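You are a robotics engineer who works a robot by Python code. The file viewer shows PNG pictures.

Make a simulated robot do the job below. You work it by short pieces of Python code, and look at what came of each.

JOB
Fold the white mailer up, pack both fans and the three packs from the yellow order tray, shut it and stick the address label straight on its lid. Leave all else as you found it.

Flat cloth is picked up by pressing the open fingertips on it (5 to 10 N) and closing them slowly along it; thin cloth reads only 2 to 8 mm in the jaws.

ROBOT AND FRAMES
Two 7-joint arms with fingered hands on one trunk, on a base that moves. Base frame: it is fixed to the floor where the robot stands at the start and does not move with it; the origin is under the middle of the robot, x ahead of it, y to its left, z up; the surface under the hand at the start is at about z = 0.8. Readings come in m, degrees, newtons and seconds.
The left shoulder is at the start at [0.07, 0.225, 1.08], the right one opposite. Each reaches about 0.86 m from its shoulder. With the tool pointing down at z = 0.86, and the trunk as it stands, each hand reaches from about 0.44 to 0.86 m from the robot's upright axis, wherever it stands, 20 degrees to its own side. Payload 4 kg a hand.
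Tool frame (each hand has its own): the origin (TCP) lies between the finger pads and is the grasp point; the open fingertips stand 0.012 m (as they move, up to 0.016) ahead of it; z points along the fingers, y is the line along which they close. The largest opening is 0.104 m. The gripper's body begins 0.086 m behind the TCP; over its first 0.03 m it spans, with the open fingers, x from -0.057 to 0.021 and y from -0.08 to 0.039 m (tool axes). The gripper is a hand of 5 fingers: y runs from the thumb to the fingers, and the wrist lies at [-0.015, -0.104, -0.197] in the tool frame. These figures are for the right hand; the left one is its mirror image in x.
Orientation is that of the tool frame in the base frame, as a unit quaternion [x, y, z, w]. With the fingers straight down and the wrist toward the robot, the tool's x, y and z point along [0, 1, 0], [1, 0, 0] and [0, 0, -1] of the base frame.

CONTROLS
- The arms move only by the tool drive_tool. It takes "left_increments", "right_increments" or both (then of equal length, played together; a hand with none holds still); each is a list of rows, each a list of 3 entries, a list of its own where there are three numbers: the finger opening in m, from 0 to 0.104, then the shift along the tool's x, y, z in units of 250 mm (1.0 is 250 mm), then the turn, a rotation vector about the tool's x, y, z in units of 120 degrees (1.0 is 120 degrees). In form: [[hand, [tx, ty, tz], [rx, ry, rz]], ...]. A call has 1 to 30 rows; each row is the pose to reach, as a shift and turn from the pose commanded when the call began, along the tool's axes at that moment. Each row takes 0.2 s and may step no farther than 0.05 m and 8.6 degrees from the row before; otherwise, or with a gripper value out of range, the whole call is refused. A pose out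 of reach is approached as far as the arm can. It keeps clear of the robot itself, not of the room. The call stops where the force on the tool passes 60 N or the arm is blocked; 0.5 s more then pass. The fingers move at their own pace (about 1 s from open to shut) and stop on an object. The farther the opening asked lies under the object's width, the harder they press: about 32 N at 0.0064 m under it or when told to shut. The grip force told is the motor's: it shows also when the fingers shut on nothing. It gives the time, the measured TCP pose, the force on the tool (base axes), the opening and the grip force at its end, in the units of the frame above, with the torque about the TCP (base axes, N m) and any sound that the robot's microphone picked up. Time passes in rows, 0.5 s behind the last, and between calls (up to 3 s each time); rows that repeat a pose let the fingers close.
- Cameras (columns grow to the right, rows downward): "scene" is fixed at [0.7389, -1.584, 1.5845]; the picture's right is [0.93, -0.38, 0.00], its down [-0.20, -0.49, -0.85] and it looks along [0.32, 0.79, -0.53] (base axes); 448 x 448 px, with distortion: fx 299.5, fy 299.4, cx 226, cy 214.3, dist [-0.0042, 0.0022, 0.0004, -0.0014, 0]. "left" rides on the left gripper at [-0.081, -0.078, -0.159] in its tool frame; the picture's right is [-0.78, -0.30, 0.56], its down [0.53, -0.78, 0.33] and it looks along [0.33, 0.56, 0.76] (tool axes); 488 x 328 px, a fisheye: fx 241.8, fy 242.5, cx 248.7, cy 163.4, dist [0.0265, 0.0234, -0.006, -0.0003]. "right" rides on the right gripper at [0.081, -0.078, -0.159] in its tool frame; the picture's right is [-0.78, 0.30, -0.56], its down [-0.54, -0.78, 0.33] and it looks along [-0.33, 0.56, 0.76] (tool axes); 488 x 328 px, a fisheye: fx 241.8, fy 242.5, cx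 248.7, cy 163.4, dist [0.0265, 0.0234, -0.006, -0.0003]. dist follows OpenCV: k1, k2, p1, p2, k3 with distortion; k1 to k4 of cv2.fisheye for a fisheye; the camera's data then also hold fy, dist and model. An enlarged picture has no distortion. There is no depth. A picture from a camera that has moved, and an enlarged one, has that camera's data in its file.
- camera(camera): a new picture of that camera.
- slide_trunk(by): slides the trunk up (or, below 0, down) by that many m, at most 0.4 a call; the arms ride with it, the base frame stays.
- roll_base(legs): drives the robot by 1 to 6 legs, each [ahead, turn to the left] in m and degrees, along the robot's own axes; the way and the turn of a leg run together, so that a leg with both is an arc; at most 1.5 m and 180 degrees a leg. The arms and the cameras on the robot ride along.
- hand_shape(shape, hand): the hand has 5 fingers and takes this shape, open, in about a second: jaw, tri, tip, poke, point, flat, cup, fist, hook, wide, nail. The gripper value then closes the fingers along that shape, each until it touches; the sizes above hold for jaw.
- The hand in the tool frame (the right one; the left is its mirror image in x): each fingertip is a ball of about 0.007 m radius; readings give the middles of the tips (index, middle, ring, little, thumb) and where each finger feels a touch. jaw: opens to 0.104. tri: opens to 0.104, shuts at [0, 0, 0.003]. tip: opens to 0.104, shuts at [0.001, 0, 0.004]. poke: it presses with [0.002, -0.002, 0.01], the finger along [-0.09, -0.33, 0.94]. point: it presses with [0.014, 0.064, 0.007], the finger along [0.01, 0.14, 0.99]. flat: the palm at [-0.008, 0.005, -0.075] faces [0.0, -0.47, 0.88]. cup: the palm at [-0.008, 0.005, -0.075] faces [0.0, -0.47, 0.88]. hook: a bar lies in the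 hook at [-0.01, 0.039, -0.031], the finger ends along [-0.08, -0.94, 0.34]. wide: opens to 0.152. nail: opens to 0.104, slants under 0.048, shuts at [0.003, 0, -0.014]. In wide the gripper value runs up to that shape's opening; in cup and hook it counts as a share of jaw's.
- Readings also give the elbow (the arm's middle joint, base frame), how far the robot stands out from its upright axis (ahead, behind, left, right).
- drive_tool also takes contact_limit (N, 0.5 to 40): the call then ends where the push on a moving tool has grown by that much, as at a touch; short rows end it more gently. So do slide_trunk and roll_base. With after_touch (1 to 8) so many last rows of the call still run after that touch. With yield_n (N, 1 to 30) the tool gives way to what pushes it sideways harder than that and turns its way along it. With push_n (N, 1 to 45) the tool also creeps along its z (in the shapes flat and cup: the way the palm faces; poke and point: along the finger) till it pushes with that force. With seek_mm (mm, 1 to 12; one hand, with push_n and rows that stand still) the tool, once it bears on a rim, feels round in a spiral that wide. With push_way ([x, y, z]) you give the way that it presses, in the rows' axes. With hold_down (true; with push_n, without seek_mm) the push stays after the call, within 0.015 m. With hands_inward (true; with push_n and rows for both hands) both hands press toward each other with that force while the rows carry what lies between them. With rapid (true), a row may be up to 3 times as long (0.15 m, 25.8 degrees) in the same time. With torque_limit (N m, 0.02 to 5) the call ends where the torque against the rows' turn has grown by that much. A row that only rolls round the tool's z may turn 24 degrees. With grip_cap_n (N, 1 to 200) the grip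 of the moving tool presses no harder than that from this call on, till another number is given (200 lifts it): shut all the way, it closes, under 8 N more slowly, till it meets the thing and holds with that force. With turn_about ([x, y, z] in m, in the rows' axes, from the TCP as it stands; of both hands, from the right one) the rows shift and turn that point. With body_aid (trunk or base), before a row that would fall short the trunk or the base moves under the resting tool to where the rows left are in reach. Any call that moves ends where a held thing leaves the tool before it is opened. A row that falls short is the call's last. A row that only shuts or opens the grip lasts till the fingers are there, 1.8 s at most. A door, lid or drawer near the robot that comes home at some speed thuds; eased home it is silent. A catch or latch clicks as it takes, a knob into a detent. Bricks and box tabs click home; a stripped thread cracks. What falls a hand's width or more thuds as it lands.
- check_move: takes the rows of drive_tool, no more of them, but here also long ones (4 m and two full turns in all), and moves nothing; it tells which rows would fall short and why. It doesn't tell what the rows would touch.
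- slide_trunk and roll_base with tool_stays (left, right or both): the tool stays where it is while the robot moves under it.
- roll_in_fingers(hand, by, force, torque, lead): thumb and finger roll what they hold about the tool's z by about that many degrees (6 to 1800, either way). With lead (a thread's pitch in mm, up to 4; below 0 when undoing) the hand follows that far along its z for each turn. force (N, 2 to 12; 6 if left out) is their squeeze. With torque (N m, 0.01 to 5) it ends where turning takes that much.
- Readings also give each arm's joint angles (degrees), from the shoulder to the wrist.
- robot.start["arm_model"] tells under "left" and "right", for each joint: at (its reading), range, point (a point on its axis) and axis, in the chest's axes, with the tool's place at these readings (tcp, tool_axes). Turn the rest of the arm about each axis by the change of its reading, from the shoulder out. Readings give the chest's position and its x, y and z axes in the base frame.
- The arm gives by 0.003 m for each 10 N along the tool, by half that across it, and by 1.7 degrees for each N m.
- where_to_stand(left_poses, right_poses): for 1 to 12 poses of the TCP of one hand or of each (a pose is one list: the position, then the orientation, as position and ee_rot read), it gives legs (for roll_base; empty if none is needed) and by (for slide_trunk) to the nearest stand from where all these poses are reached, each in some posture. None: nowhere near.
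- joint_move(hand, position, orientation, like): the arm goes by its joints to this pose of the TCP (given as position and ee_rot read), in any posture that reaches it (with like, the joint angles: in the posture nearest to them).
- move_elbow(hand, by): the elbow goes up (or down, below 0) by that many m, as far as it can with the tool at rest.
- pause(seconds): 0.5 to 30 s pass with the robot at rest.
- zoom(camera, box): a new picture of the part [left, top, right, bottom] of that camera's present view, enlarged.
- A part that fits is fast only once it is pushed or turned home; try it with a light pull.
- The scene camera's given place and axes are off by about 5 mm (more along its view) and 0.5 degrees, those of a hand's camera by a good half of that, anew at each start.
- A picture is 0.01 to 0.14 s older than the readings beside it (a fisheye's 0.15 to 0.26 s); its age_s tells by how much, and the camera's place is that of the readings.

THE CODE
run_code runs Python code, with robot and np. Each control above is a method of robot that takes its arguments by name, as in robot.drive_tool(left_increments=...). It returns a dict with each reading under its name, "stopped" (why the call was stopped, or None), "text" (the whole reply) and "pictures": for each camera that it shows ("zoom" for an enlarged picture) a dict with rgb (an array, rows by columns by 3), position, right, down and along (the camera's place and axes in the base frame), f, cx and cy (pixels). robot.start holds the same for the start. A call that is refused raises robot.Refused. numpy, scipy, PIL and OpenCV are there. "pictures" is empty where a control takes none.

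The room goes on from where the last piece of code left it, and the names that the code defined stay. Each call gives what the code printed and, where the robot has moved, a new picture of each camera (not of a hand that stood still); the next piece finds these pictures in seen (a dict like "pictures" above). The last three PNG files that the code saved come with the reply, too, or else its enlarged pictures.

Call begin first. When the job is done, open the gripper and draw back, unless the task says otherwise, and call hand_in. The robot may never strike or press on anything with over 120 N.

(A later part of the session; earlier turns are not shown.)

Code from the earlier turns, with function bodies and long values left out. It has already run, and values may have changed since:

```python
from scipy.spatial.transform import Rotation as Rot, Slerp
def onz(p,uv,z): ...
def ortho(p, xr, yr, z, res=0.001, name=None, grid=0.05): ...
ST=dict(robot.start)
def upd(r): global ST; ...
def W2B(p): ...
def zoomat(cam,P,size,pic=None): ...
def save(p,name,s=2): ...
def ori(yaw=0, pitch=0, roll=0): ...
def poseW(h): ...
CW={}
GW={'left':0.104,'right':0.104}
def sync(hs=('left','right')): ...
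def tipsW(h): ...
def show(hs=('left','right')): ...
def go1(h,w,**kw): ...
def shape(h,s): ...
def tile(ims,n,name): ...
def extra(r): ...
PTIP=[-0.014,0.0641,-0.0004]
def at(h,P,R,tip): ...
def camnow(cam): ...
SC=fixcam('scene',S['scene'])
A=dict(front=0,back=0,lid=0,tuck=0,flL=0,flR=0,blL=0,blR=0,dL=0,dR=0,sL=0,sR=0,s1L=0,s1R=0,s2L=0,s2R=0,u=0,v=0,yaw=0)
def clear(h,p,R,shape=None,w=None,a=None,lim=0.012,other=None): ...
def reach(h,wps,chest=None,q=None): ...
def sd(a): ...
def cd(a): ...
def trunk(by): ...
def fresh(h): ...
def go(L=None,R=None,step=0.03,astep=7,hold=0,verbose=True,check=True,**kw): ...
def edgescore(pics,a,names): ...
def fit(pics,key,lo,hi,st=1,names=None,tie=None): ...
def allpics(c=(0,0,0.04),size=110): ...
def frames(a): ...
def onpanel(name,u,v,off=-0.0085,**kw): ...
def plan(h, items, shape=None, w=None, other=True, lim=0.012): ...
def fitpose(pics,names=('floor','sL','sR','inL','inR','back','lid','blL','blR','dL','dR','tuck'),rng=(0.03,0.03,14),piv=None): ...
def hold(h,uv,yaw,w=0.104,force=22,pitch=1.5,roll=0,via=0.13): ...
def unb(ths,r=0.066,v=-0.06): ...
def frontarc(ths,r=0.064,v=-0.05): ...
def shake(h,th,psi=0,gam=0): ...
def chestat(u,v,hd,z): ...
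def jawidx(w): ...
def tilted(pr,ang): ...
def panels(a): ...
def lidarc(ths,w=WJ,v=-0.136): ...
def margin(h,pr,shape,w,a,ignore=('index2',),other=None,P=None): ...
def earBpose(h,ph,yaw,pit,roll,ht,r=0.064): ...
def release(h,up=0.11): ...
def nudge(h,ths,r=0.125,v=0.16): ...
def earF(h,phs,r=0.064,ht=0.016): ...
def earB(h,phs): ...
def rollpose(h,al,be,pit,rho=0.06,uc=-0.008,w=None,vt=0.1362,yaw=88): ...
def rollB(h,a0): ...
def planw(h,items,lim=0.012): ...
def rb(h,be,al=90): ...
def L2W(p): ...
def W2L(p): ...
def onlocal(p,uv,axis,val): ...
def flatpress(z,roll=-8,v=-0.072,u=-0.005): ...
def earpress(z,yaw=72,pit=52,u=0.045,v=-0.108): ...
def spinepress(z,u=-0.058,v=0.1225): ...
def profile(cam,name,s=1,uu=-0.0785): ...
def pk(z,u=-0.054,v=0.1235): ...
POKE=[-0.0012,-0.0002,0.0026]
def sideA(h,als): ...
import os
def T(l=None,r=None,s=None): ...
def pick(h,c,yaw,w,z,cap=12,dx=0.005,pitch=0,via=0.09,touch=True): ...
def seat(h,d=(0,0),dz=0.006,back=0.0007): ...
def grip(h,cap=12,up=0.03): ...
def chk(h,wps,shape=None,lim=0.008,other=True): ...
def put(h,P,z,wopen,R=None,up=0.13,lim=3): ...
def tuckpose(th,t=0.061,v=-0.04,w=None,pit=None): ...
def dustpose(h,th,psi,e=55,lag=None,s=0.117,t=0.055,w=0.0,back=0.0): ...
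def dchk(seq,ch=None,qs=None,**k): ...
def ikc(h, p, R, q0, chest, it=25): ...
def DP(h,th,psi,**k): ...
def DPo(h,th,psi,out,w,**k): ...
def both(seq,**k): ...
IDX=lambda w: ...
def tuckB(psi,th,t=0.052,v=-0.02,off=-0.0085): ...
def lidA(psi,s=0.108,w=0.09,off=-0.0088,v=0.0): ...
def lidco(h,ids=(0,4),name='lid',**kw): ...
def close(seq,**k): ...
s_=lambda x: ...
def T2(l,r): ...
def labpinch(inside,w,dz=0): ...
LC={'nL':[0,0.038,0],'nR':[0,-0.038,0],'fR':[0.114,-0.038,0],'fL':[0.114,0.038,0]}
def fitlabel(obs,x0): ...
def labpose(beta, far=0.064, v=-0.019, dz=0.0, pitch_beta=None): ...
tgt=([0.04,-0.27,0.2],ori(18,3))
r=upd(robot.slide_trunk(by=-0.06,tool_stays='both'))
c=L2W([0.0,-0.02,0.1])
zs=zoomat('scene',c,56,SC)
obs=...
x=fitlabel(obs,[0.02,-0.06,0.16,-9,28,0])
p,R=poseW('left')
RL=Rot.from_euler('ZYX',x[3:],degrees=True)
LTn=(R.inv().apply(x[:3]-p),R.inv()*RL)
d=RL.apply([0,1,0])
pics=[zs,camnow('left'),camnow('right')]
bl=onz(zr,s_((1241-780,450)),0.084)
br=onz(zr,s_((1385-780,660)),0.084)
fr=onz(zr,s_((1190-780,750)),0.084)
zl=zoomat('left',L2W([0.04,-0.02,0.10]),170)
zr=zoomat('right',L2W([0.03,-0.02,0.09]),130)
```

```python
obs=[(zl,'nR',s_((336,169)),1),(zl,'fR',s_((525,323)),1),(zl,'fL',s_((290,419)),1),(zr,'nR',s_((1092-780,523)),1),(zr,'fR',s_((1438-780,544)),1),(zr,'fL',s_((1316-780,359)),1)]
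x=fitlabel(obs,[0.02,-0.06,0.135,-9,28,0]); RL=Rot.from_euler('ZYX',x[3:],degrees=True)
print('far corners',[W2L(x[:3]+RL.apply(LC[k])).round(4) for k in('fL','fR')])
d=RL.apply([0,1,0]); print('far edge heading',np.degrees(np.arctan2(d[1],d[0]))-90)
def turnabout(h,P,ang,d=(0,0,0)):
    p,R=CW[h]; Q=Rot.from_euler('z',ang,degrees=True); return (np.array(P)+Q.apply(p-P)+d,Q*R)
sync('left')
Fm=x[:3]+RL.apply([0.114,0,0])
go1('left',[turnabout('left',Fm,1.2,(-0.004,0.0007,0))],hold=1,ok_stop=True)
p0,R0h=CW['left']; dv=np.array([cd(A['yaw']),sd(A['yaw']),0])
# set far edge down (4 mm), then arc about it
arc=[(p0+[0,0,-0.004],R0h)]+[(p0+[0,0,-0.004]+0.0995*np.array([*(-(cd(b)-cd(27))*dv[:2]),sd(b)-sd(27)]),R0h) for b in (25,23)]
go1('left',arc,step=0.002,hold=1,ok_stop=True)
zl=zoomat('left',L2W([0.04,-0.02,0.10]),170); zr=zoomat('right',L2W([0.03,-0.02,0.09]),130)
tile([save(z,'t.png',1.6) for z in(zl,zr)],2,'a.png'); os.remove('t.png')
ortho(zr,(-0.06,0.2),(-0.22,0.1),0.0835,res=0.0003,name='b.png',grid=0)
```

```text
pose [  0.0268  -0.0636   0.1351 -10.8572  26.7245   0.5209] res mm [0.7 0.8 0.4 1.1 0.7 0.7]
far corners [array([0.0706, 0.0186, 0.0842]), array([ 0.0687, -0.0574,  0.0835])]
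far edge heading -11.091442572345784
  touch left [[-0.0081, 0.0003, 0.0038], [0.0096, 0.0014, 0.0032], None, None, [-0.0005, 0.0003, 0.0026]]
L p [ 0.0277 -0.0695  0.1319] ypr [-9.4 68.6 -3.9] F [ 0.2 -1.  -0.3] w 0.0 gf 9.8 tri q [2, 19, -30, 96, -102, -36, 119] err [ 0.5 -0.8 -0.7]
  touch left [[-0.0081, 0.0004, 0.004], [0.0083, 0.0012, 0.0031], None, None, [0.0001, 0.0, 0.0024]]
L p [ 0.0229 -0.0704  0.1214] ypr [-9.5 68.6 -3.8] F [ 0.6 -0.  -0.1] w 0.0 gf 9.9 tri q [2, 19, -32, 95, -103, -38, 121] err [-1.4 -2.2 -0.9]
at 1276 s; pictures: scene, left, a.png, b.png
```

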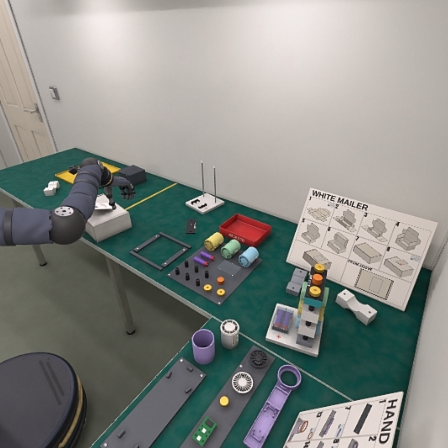

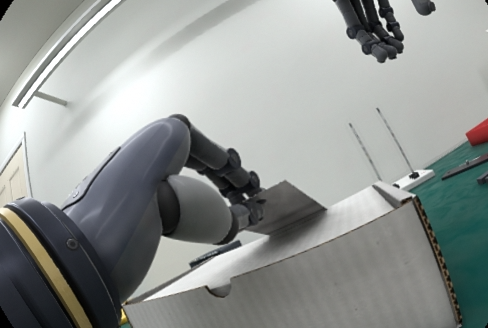

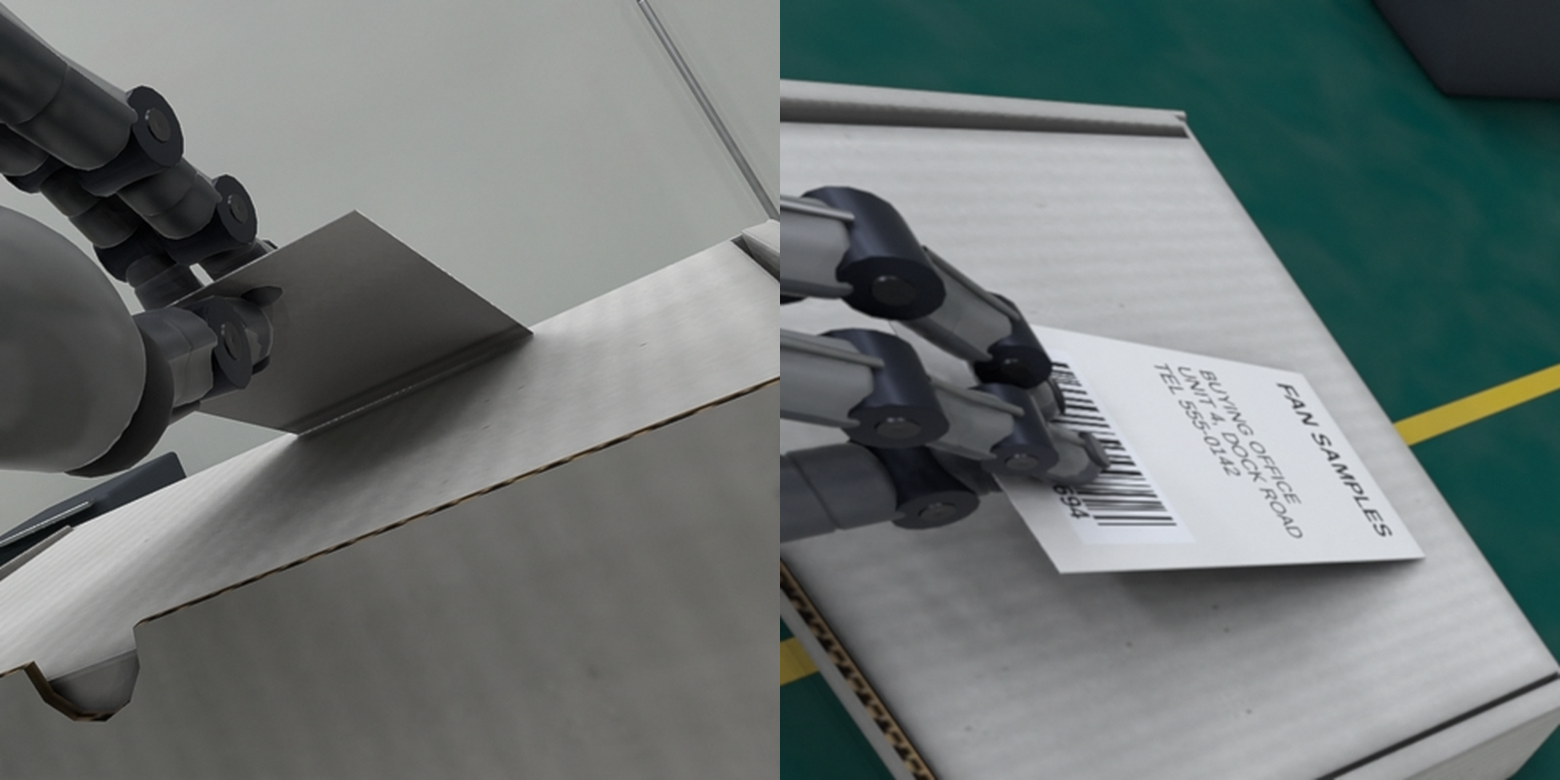

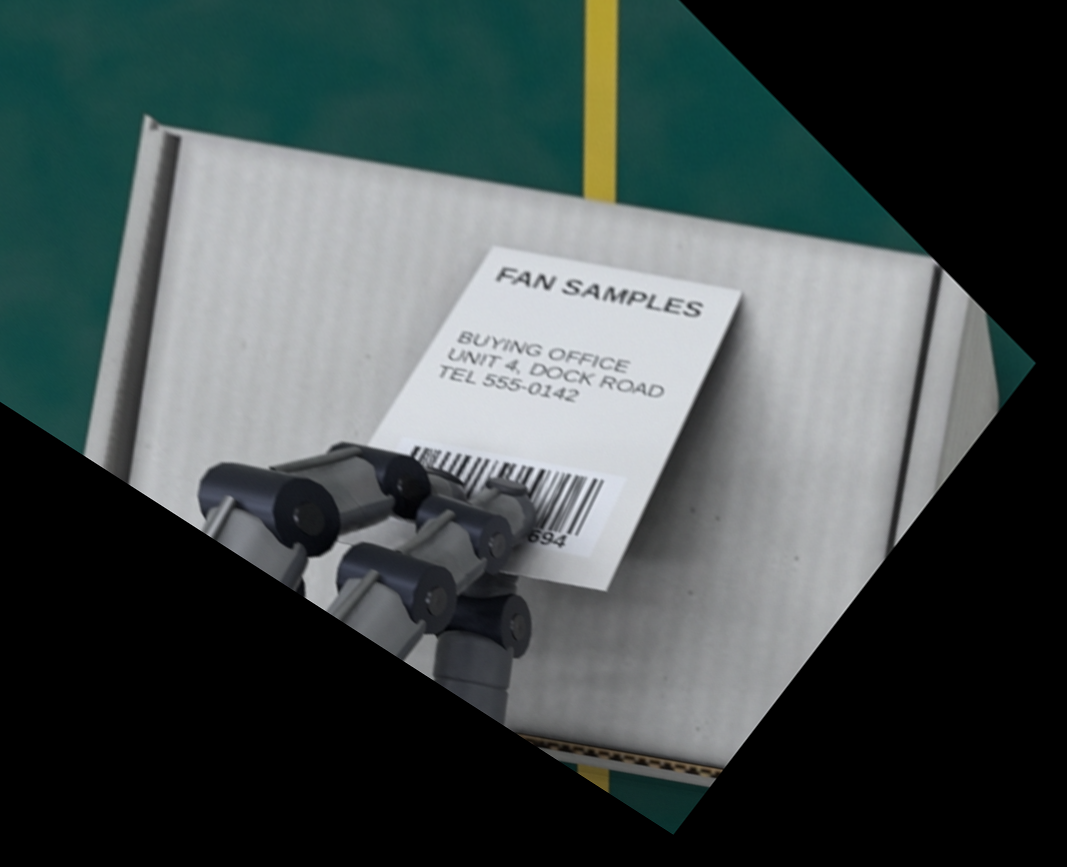

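```python
sync('left'); p0,R0h=CW['left']; b0=np.degrees(np.arcsin((p0[2]-0.0835+0.001)/0.0995)); print(b0)
def arcp(b): return (p0+0.0995*np.array([*(-(cd(b)-cd(b0))*dv[:2]),sd(b)-sd(b0)])+[0.0002,0.001*(b0-b)/8,0],R0h)
for b in (16,15,14): print(b,arcp(b)[0].round(4),clear('left',*arcp(b),'tri',0.01,lim=0.01))
go1('left',[arcp(b) for b in (21,19,17,15)],step=0.002,hold=1,ok_stop=True)
sync('left')
go1('left',[(None,None,0.009)],hold=4,ok_stop=True); print(tipsW('left')[[0,1,4]].round(4))
zl=zoomat('left',L2W([0.0,-0.02,0.095]),150); zr=zoomat('right',L2W([0.03,-0.02,0.09]),130)
tile([save(z,'t.png',1.6) for z in(zl,zr)],2,'a.png'); os.remove('t.png')
ortho(zr,(-0.06,0.2),(-0.22,0.1),0.0835,res=0.0003,name='b.png',grid=0)
```

```text
23.013921270793652
16 [ 0.0191 -0.0688  0.1099] {'front': ('thumb1', 8), 'lid': ('thumb2', 8)}
15 [ 0.0186 -0.0686  0.1083] {'front': ('thumb1', 7), 'lid': ('thumb2', 7), 'tuck': ('thumb1', 9)}
14 [ 0.0182 -0.0684  0.1066] {'front': ('thumb1', 5), 'lid': ('thumb2', 5), 'tuck': ('thumb1', 7)}
  touch left [[-0.0087, 0.0001, 0.0058], [0.0085, 0.001, 0.0031], None, None, [-0.0002, -0.0003, 0.0024]]
L p [ 0.0198 -0.0672  0.1098] ypr [-9.6 68.8 -3.8] F [-0.   0.4 -0.3] w 0.0 gf 9.7 tri q [2, 20, -33, 93, -105, -40, 124] err [1.2 1.4 1.5]
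L p [ 0.0199 -0.0671  0.1098] ypr [-9.6 68.7 -3.9] F [-0.8 -0.9  0.4] w 0.0094 gf 0.1 tri q [2, 20, -33, 93, -105, -40, 124] err [0.1 0.1 0. ]
[[ 0.0256 -0.0767  0.1195]
 [ 0.0286 -0.059   0.1182]
 [ 0.0183 -0.0676  0.0972]]
at 1280 s; pictures: scene, left, a.png, b.png
```

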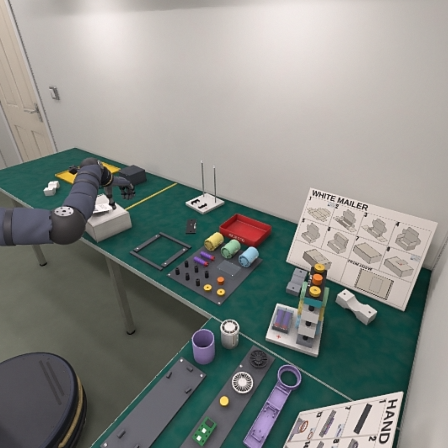

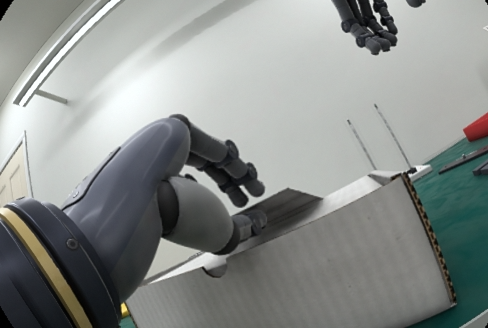

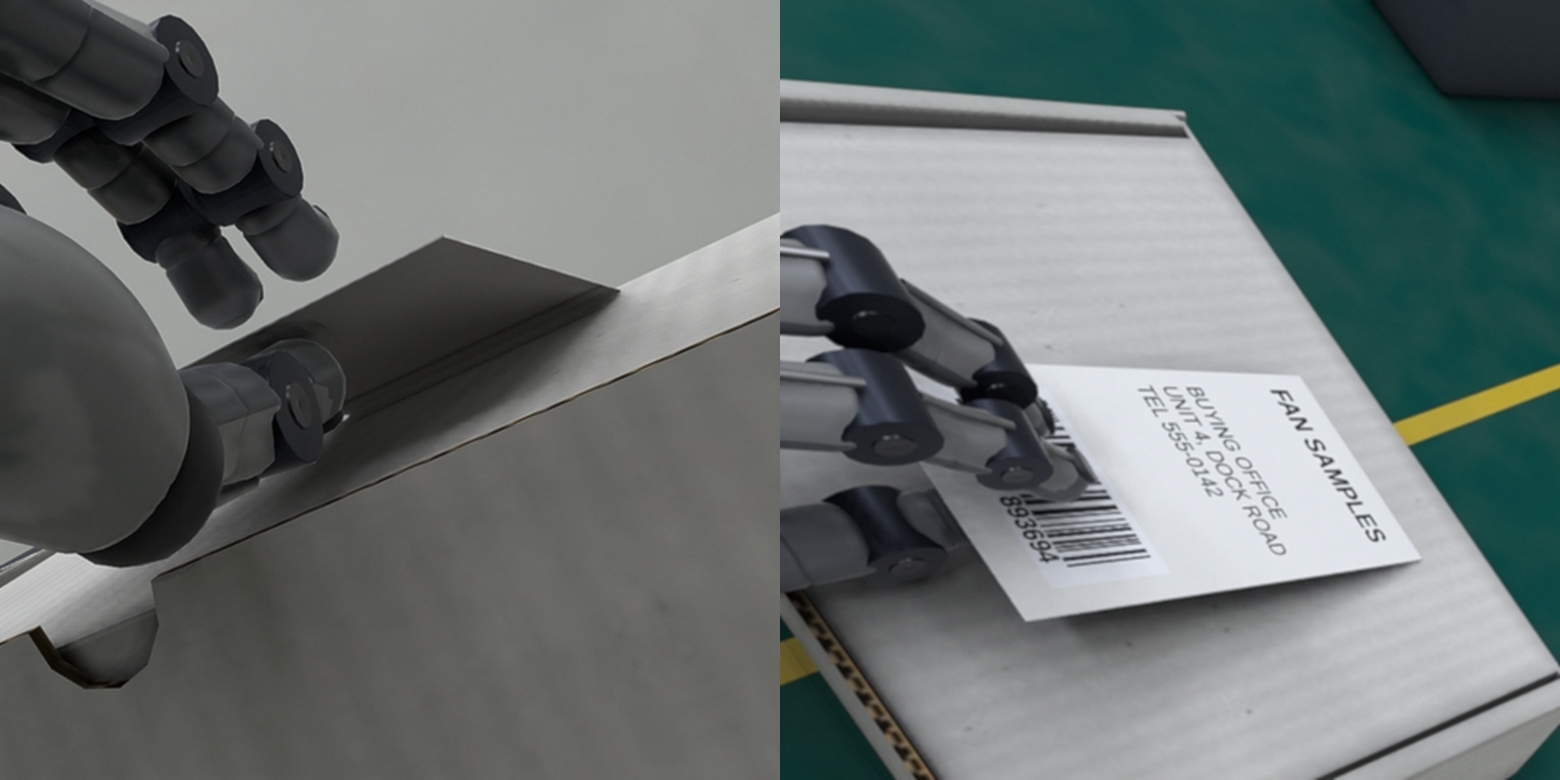

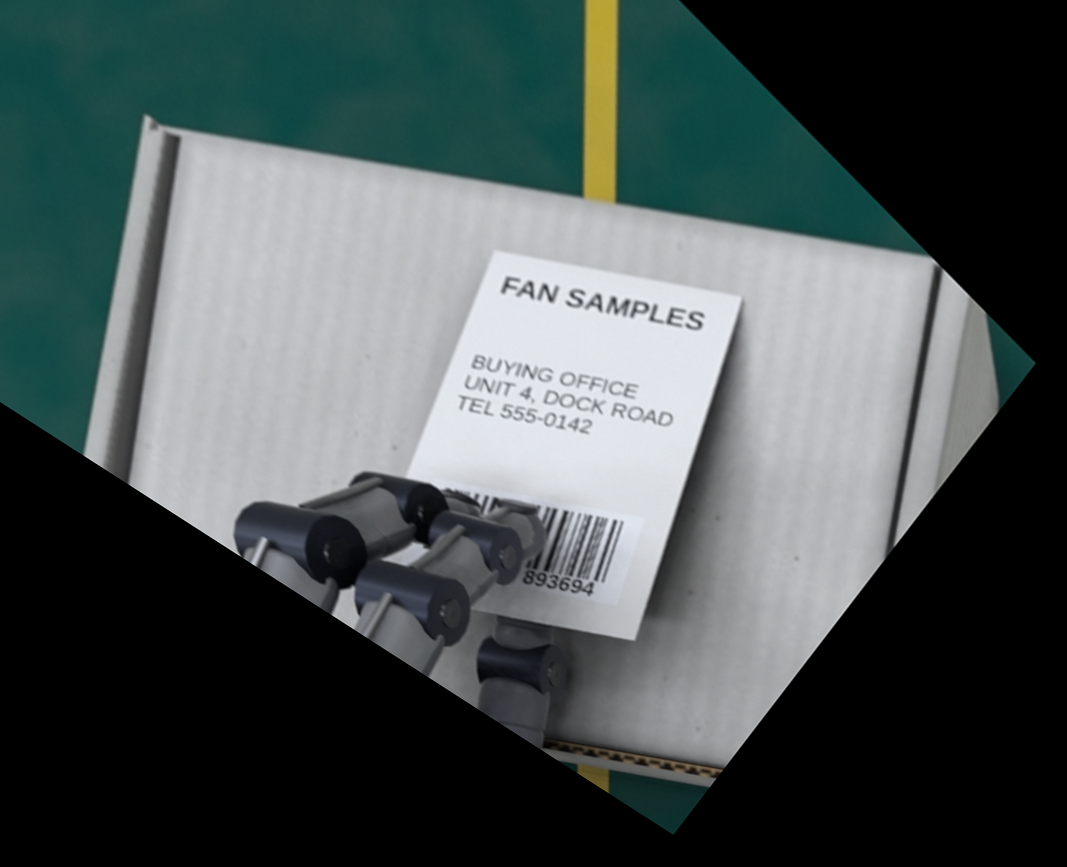

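```python
def labview():
    zl=zoomat('left',L2W([0.0,-0.02,0.095]),150); zr=zoomat('right',L2W([0.02,-0.02,0.09]),130)
    tile([save(z,'t.png',1.6) for z in(zl,zr)],2,'a.png'); os.remove('t.png')
    ortho(zr,(-0.06,0.2),(-0.22,0.1),0.0835,res=0.0003,name='b.png',grid=0); return zl,zr
p0,R0h=CW['left']; rv=np.array([sd(A['yaw']),-cd(A['yaw']),0])
go1('left',[(p0+[0,0,-0.003]+rv*0.001,R0h),(p0+[0,0,-0.003]+rv*0.001-dv*0.005,R0h)],step=0.002,hold=1,ok_stop=True)
zl,zr=labview()
```

```text
L p [ 0.0139 -0.0671  0.1049] ypr [-9.6 68.7 -3.9] F [ 0.2 -0.4 -0.1] w 0.0094 gf 0.0 tri q [2, 20, -33, 93, -106, -40, 125] err [-0.9  0.2 -1.9]
at 1282 s; pictures: scene, left, a.png, b.png
```

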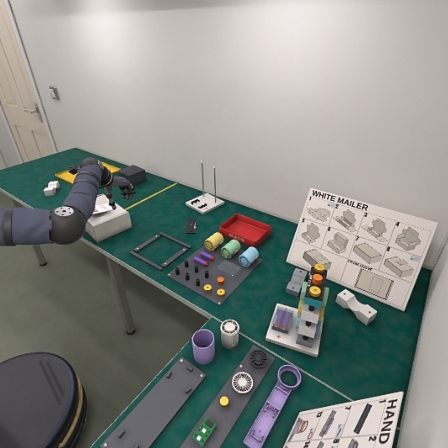

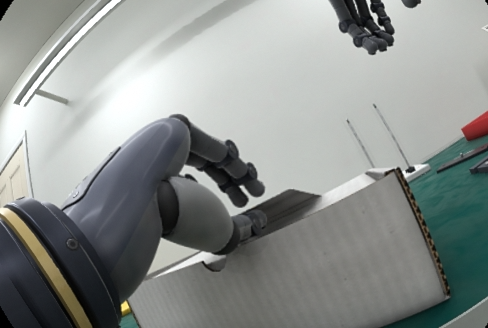

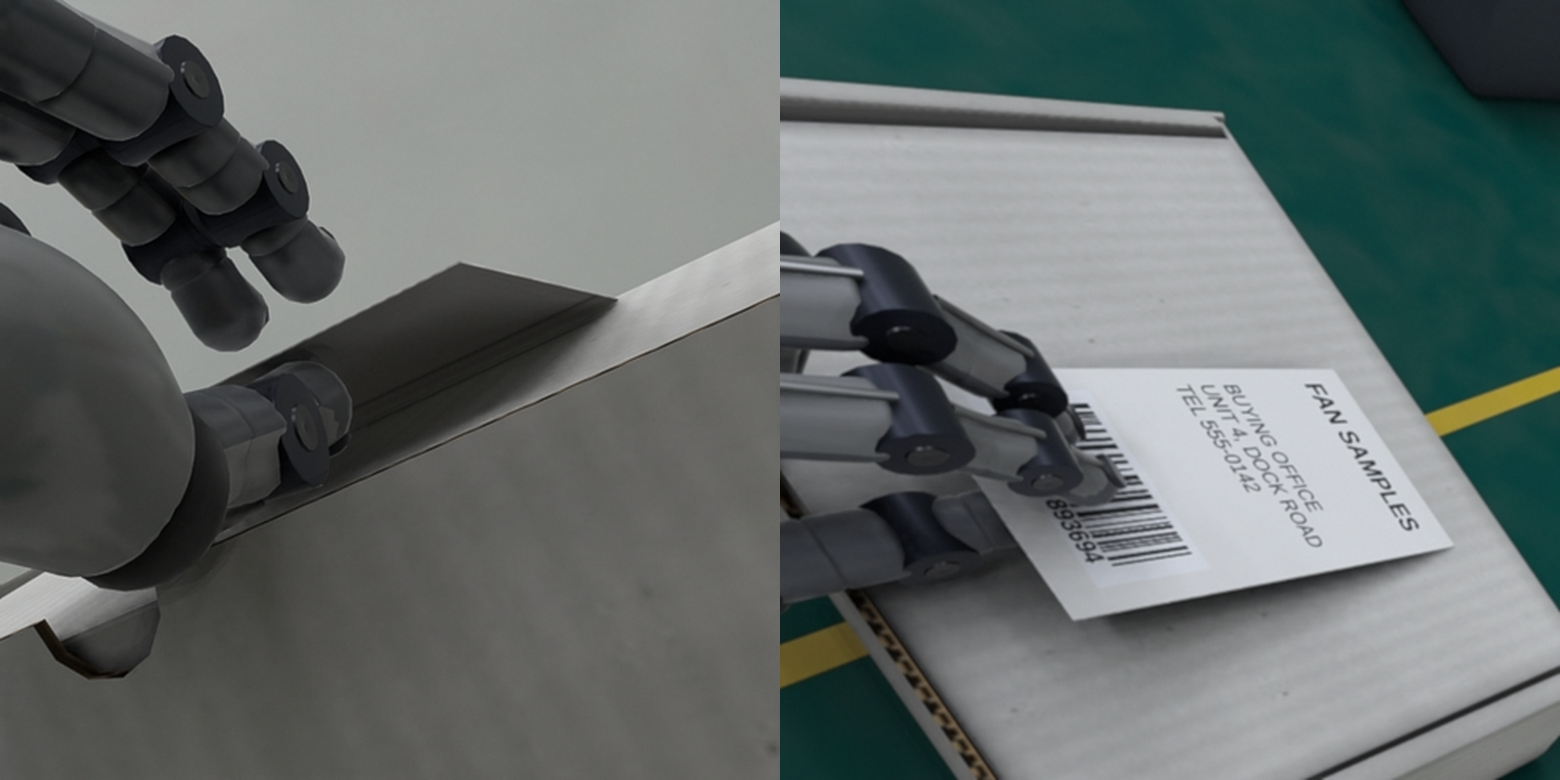

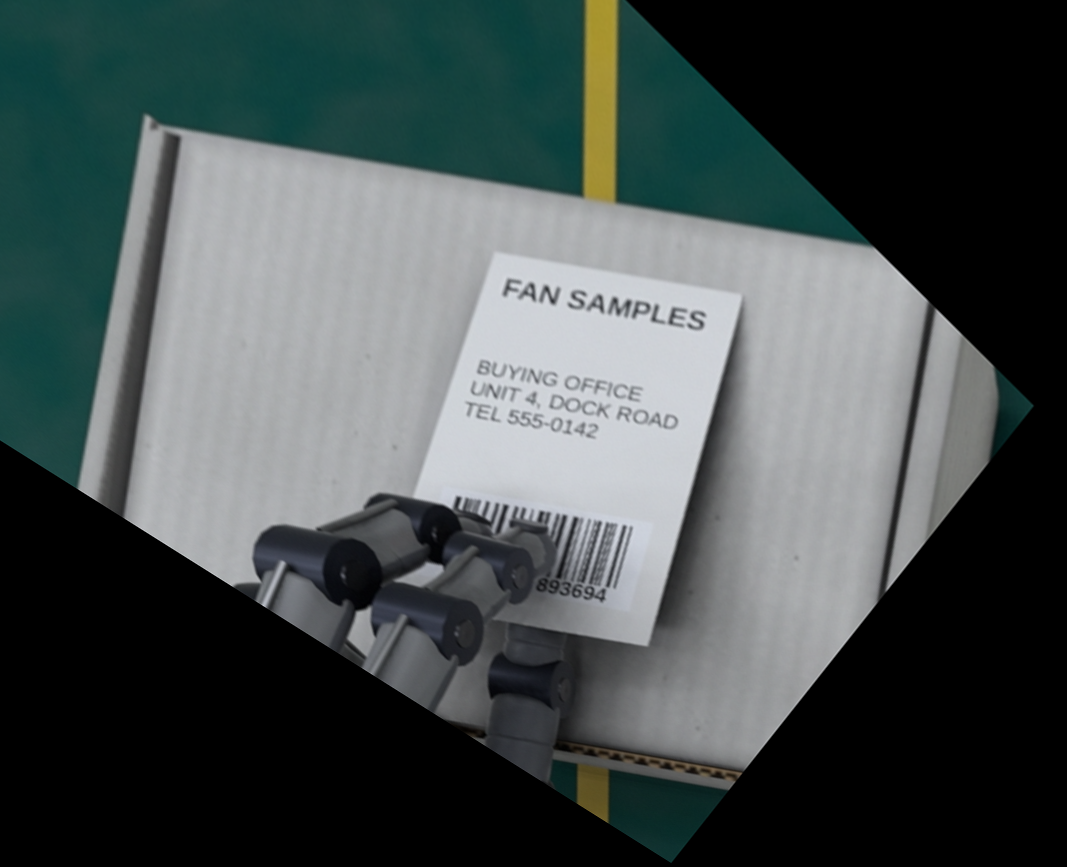

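```python
p0,R0h=CW['left']
go1('left',[(p0-dv*0.018,R0h)],step=0.0015,hold=2,ok_stop=True)
zl,zr=labview()
```

```text
touch left [None, None, None, None, [0.0002, -0.0282, -0.0127]]
L p [-0.0034 -0.0641  0.1054] ypr [-9.5 68.6 -3.8] F [ 0.1 -0.9  0.1] w 0.0076 gf 0.1 tri q [-1, 21, -34, 96, -106, -42, 124] err [-0.4  0.2 -1.4]
at 1284 s; pictures: scene, left, a.png, b.png
```

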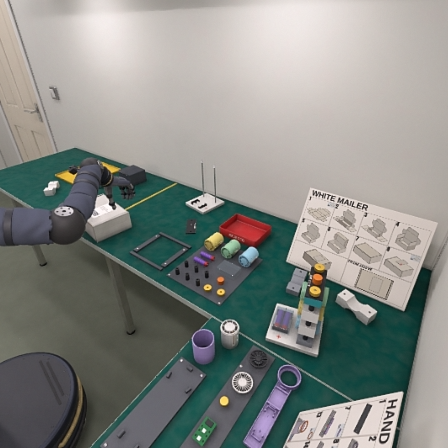

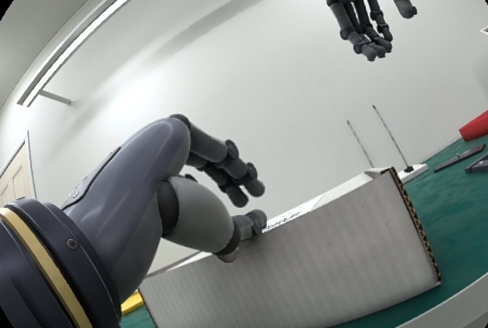

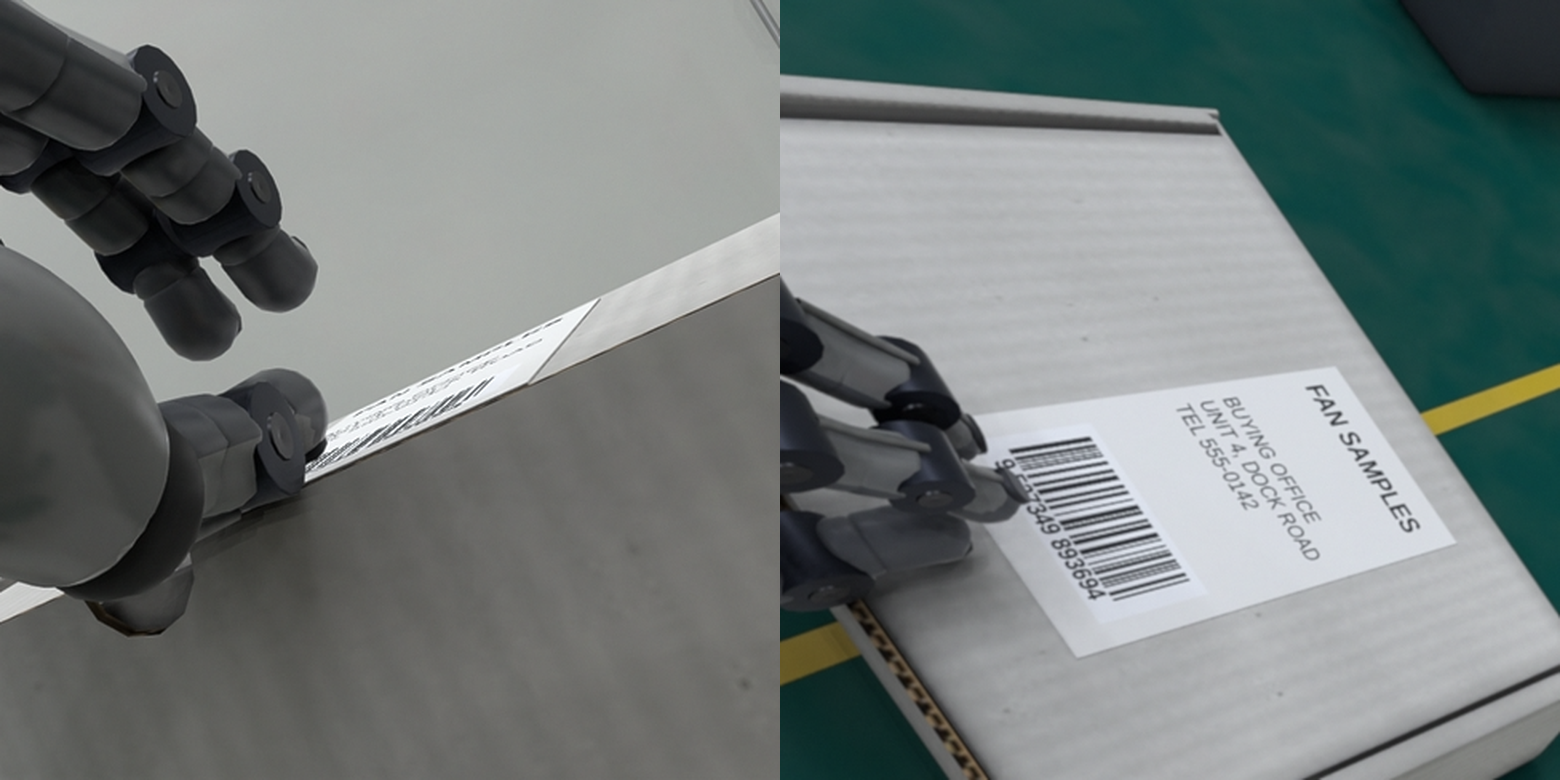

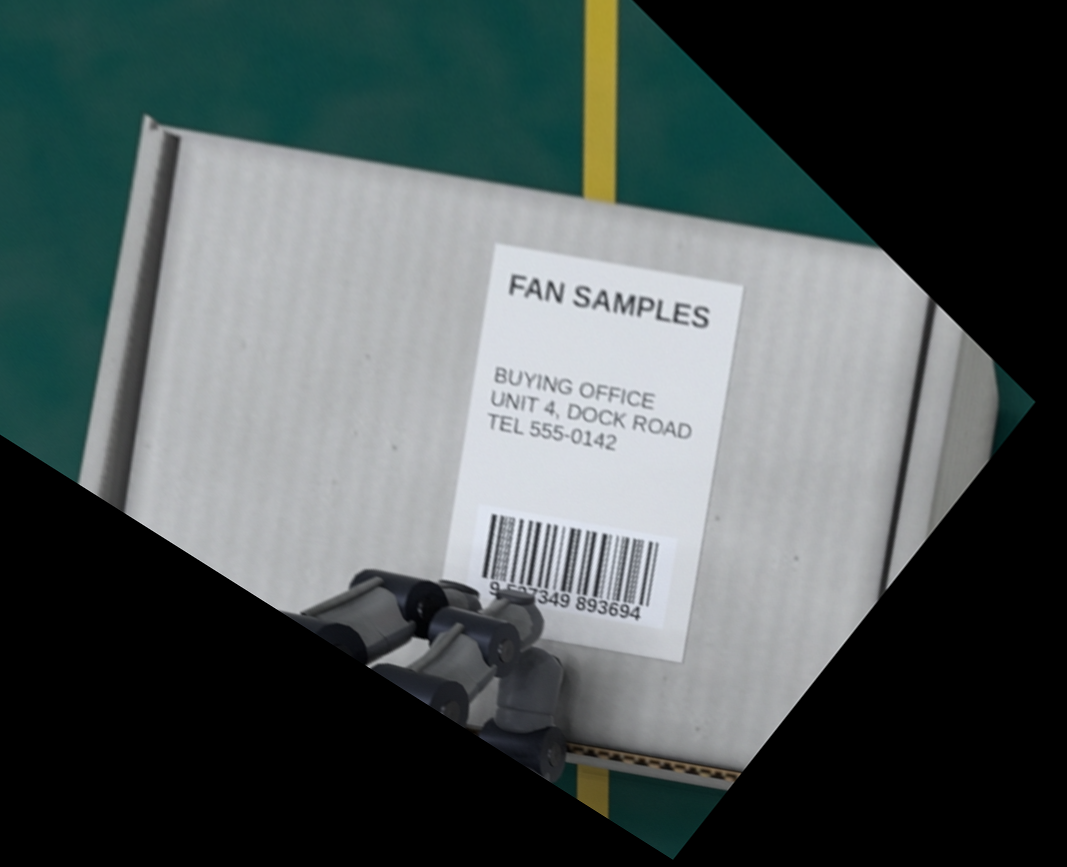

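```python
print(POKE, PTIP)
print(poseW('left'))
print(tipsW('left'))
```

```text
[-0.0012, -0.0002, 0.0026] [-0.014, 0.0641, -0.0004]
(array([-0.00336146, -0.06412894,  0.1054    ]), Rotation.from_matrix(array([[ 0.16468979,  0.37001058,  0.91431365],
                            [ 0.98406618,  0.00134322, -0.17779748],
                            [-0.06701508,  0.92902657, -0.36389369]])))
[[ 0.00233918 -0.07377195  0.1150915 ]
 [ 0.00537449 -0.05597826  0.11374923]
 [-0.05296185 -0.02957976  0.11778529]
 [-0.05656355 -0.0181098   0.11769623]
 [-0.00536278 -0.06428617  0.09220417]]
at 1284 s; pictures: none, as the robot has not moved
```

```python
p,R=CW['left']
r=go(L=[(p+[-0.002,0,0.012],R,0.008)],step=0.004)
p,R=CW['left']
print(chk('left',[(p+[-0.005,0,0.04],R,0.008)]))
r=go(L=[(p+[-0.005,0,0.04],R,0.008)],step=0.015)
zl,zr=labview()
```

```text
L p [-0.0047 -0.0645  0.1173] ypr [-9.6 68.7 -3.8] F [ 0.4 -0.5  0.4] w 0.0071 gf 0.1 tri q [-2, 21, -32, 99, -104, -39, 120] err [ 0.3 -0.2 -1.5]
0
L p [-0.0108 -0.0636  0.1557] ypr [-9.5 68.5 -3.9] F [-0.6 -0.8 -0.4] w 0.0069 gf 0.1 tri q [-4, 20, -28, 107, -97, -35, 110] err [-0.8  0.7 -3.1]
at 1286 s; pictures: scene, left, a.png, b.png
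```

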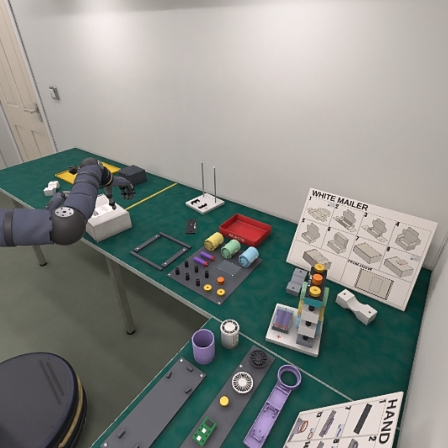

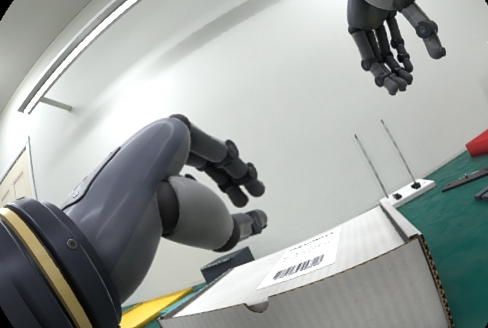

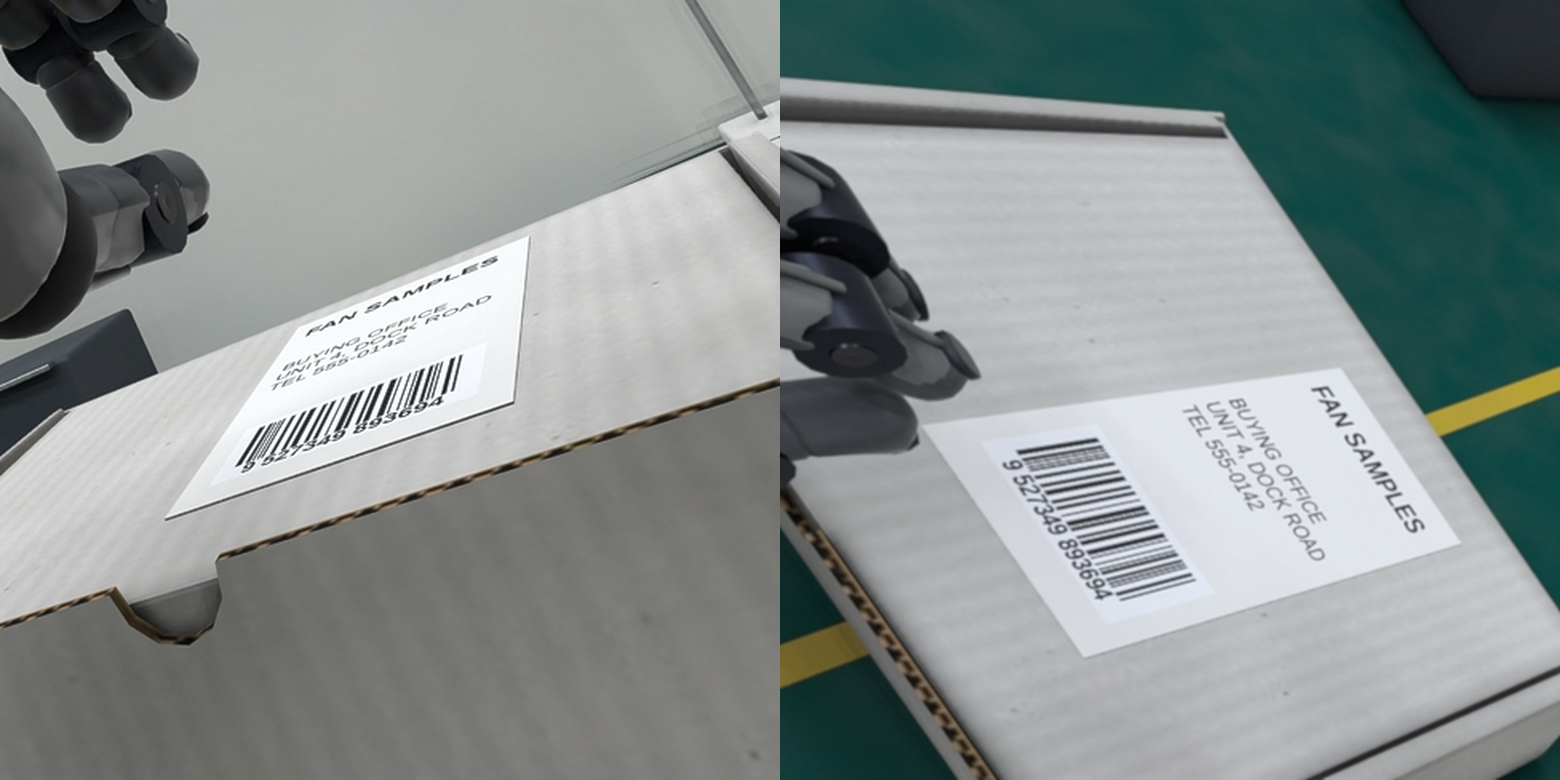

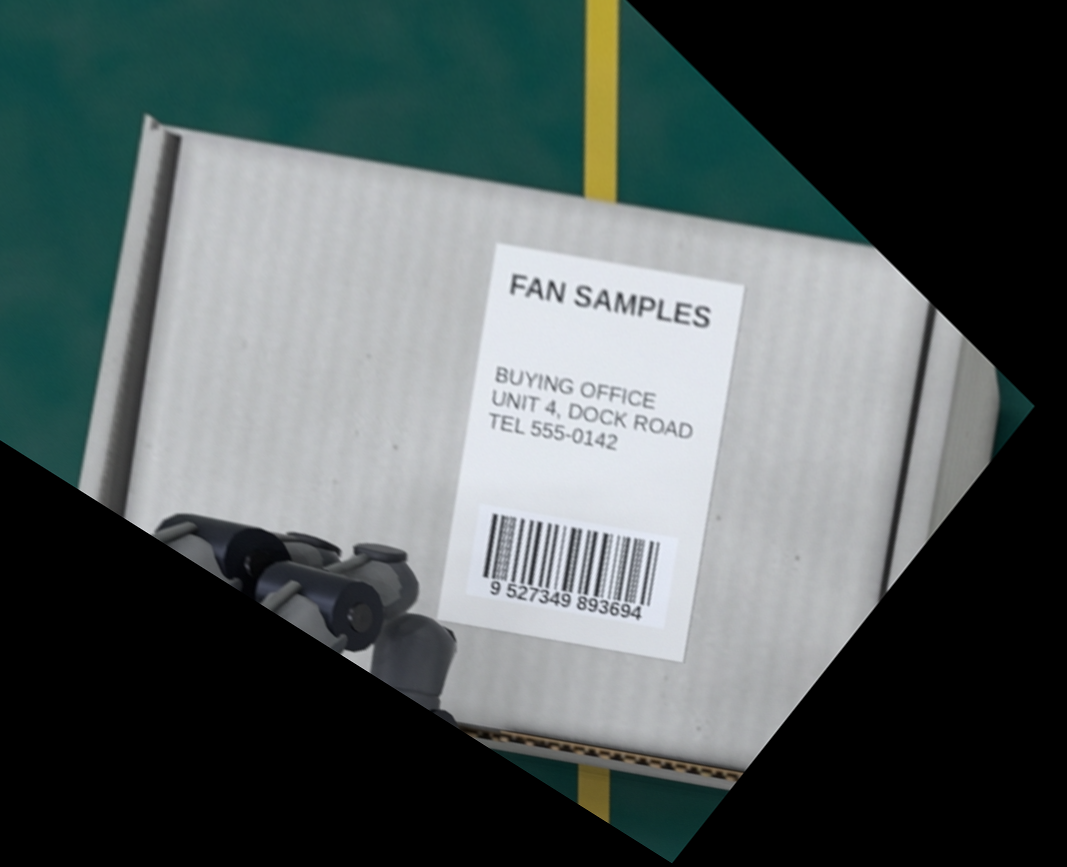

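```python
cor=np.array([[0.127,-0.049],[0.1145,-0.123],[0.0014,-0.105],[0.014,-0.031]])
LC=cor.mean(0); eu=(cor[0]+cor[1]-cor[2]-cor[3]); eu/=np.linalg.norm(eu); ev=np.array([-eu[1],eu[0]])
print(LC,eu,ev,W2L([LC[0],LC[1],0.083]))
for yaw in(-10,-25,-40):
  for pit in (20,30):
    Rr=ori(yaw,pit,0)
    out=[]
    for a,b in[(0,0),(0.045,0.027),(0.045,-0.027),(-0.045,0.027),(-0.045,-0.027)]:
        P=np.r_[LC+a*eu+b*ev,0.089]
        p,_=at('left',P,Rr,POKE)
        (q,e),=reach('left',[(p,Rr,0.0)])
        out.append(round(e,4))
    print(yaw,pit,out,q)
```

```text
[ 0.064225 -0.077   ] [ 0.98756027 -0.15724091] [0.15724091 0.98756027] [ 0.00705088 -0.02416164  0.083     ]
-10 20 [0.0, 0.0, 0.0, 0.0, 0.0] [19, 21, -35, 107, -8, -66, 44]
-10 30 [0.0, 0.0, 0.0, 0.0, 0.0] [13, 21, -35, 108, -21, -55, 49]
-25 20 [0.0, 0.0, 0.0, 0.0, 0.0] [29, 37, -48, 107, 10, -52, 44]
-25 30 [0.0, 0.0, 0.0, 0.0, 0.0] [23, 37, -47, 108, -6, -42, 53]
-40 20 [0.0, 0.0, 0.0, 0.0, 0.0] [45, 47, -68, 103, 25, -34, 41]
-40 30 [0.0, 0.0, 0.0, 0.0, 0.0] [39, 49, -66, 103, 4, -24, 57]
at 1286 s; pictures: none, as the robot has not moved
```

```python
Rp=ori(-20,22,0)
p,R=CW['left']
w1=[(p+[0.02,0.0,0.005],ori(-15,45,0),0.008),(np.array([0.045,-0.07,0.15]),Rp,0.008)]
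n=chk('left',w1); print(n)
if n==0:
    go(L=w1,step=0.02,astep=6)
    shape('left','poke'); sync('left'); GW['left']=0.0
    print(tipsW('left').round(4)); show('left')
    P=np.r_[LC,0.105]
    w2=[at('left',P,Rp,POKE)+(0.0,)]
    print(chk('left',w2,'poke'))
    go(L=w2,step=0.015,hold=2,grip_cap_n=200)
    print(tipsW('left').round(4))
    labview()
```

```text
0
L p [ 0.0454 -0.0691  0.1478] ypr [-20.2  22.   -0.1] F [-1.  -0.8 -0.1] w 0.0069 gf 0.1 tri q [30, 36, -40, 109, 13, -59, 41] err [ 0.4  0.9 -2.2]
[[ 0.0592 -0.0748  0.1474]
 [ 0.0297 -0.0535  0.1876]
 [ 0.0298 -0.0366  0.1929]
 [ 0.0309 -0.0236  0.1953]
 [ 0.0559 -0.1127  0.1916]]
L p [ 0.0452 -0.0692  0.1482] ypr [-20.1  22.2  -0.1] F [ 0.4 -0.   0.1] w 0.0001 gf 0.0 poke q [30, 36, -40, 109, 12, -59, 41] err [0. 0. 0.]
0
L p [ 0.0641 -0.0761  0.1088] ypr [-19.6  21.9   0.2] F [-0.2  0.6  0.1] w 0.0001 gf 0.1 poke q [30, 33, -42, 101, 9, -52, 41] err [ 0.2 -0.5  1.3]
[[ 0.054  -0.0767  0.1056]
 [ 0.0483 -0.061   0.1515]
 [ 0.0479 -0.0443  0.1577]
 [ 0.0472 -0.0313  0.1633]
 [ 0.0529 -0.0891  0.1486]]
at 1292 s; pictures: scene, left, a.png, b.png
```

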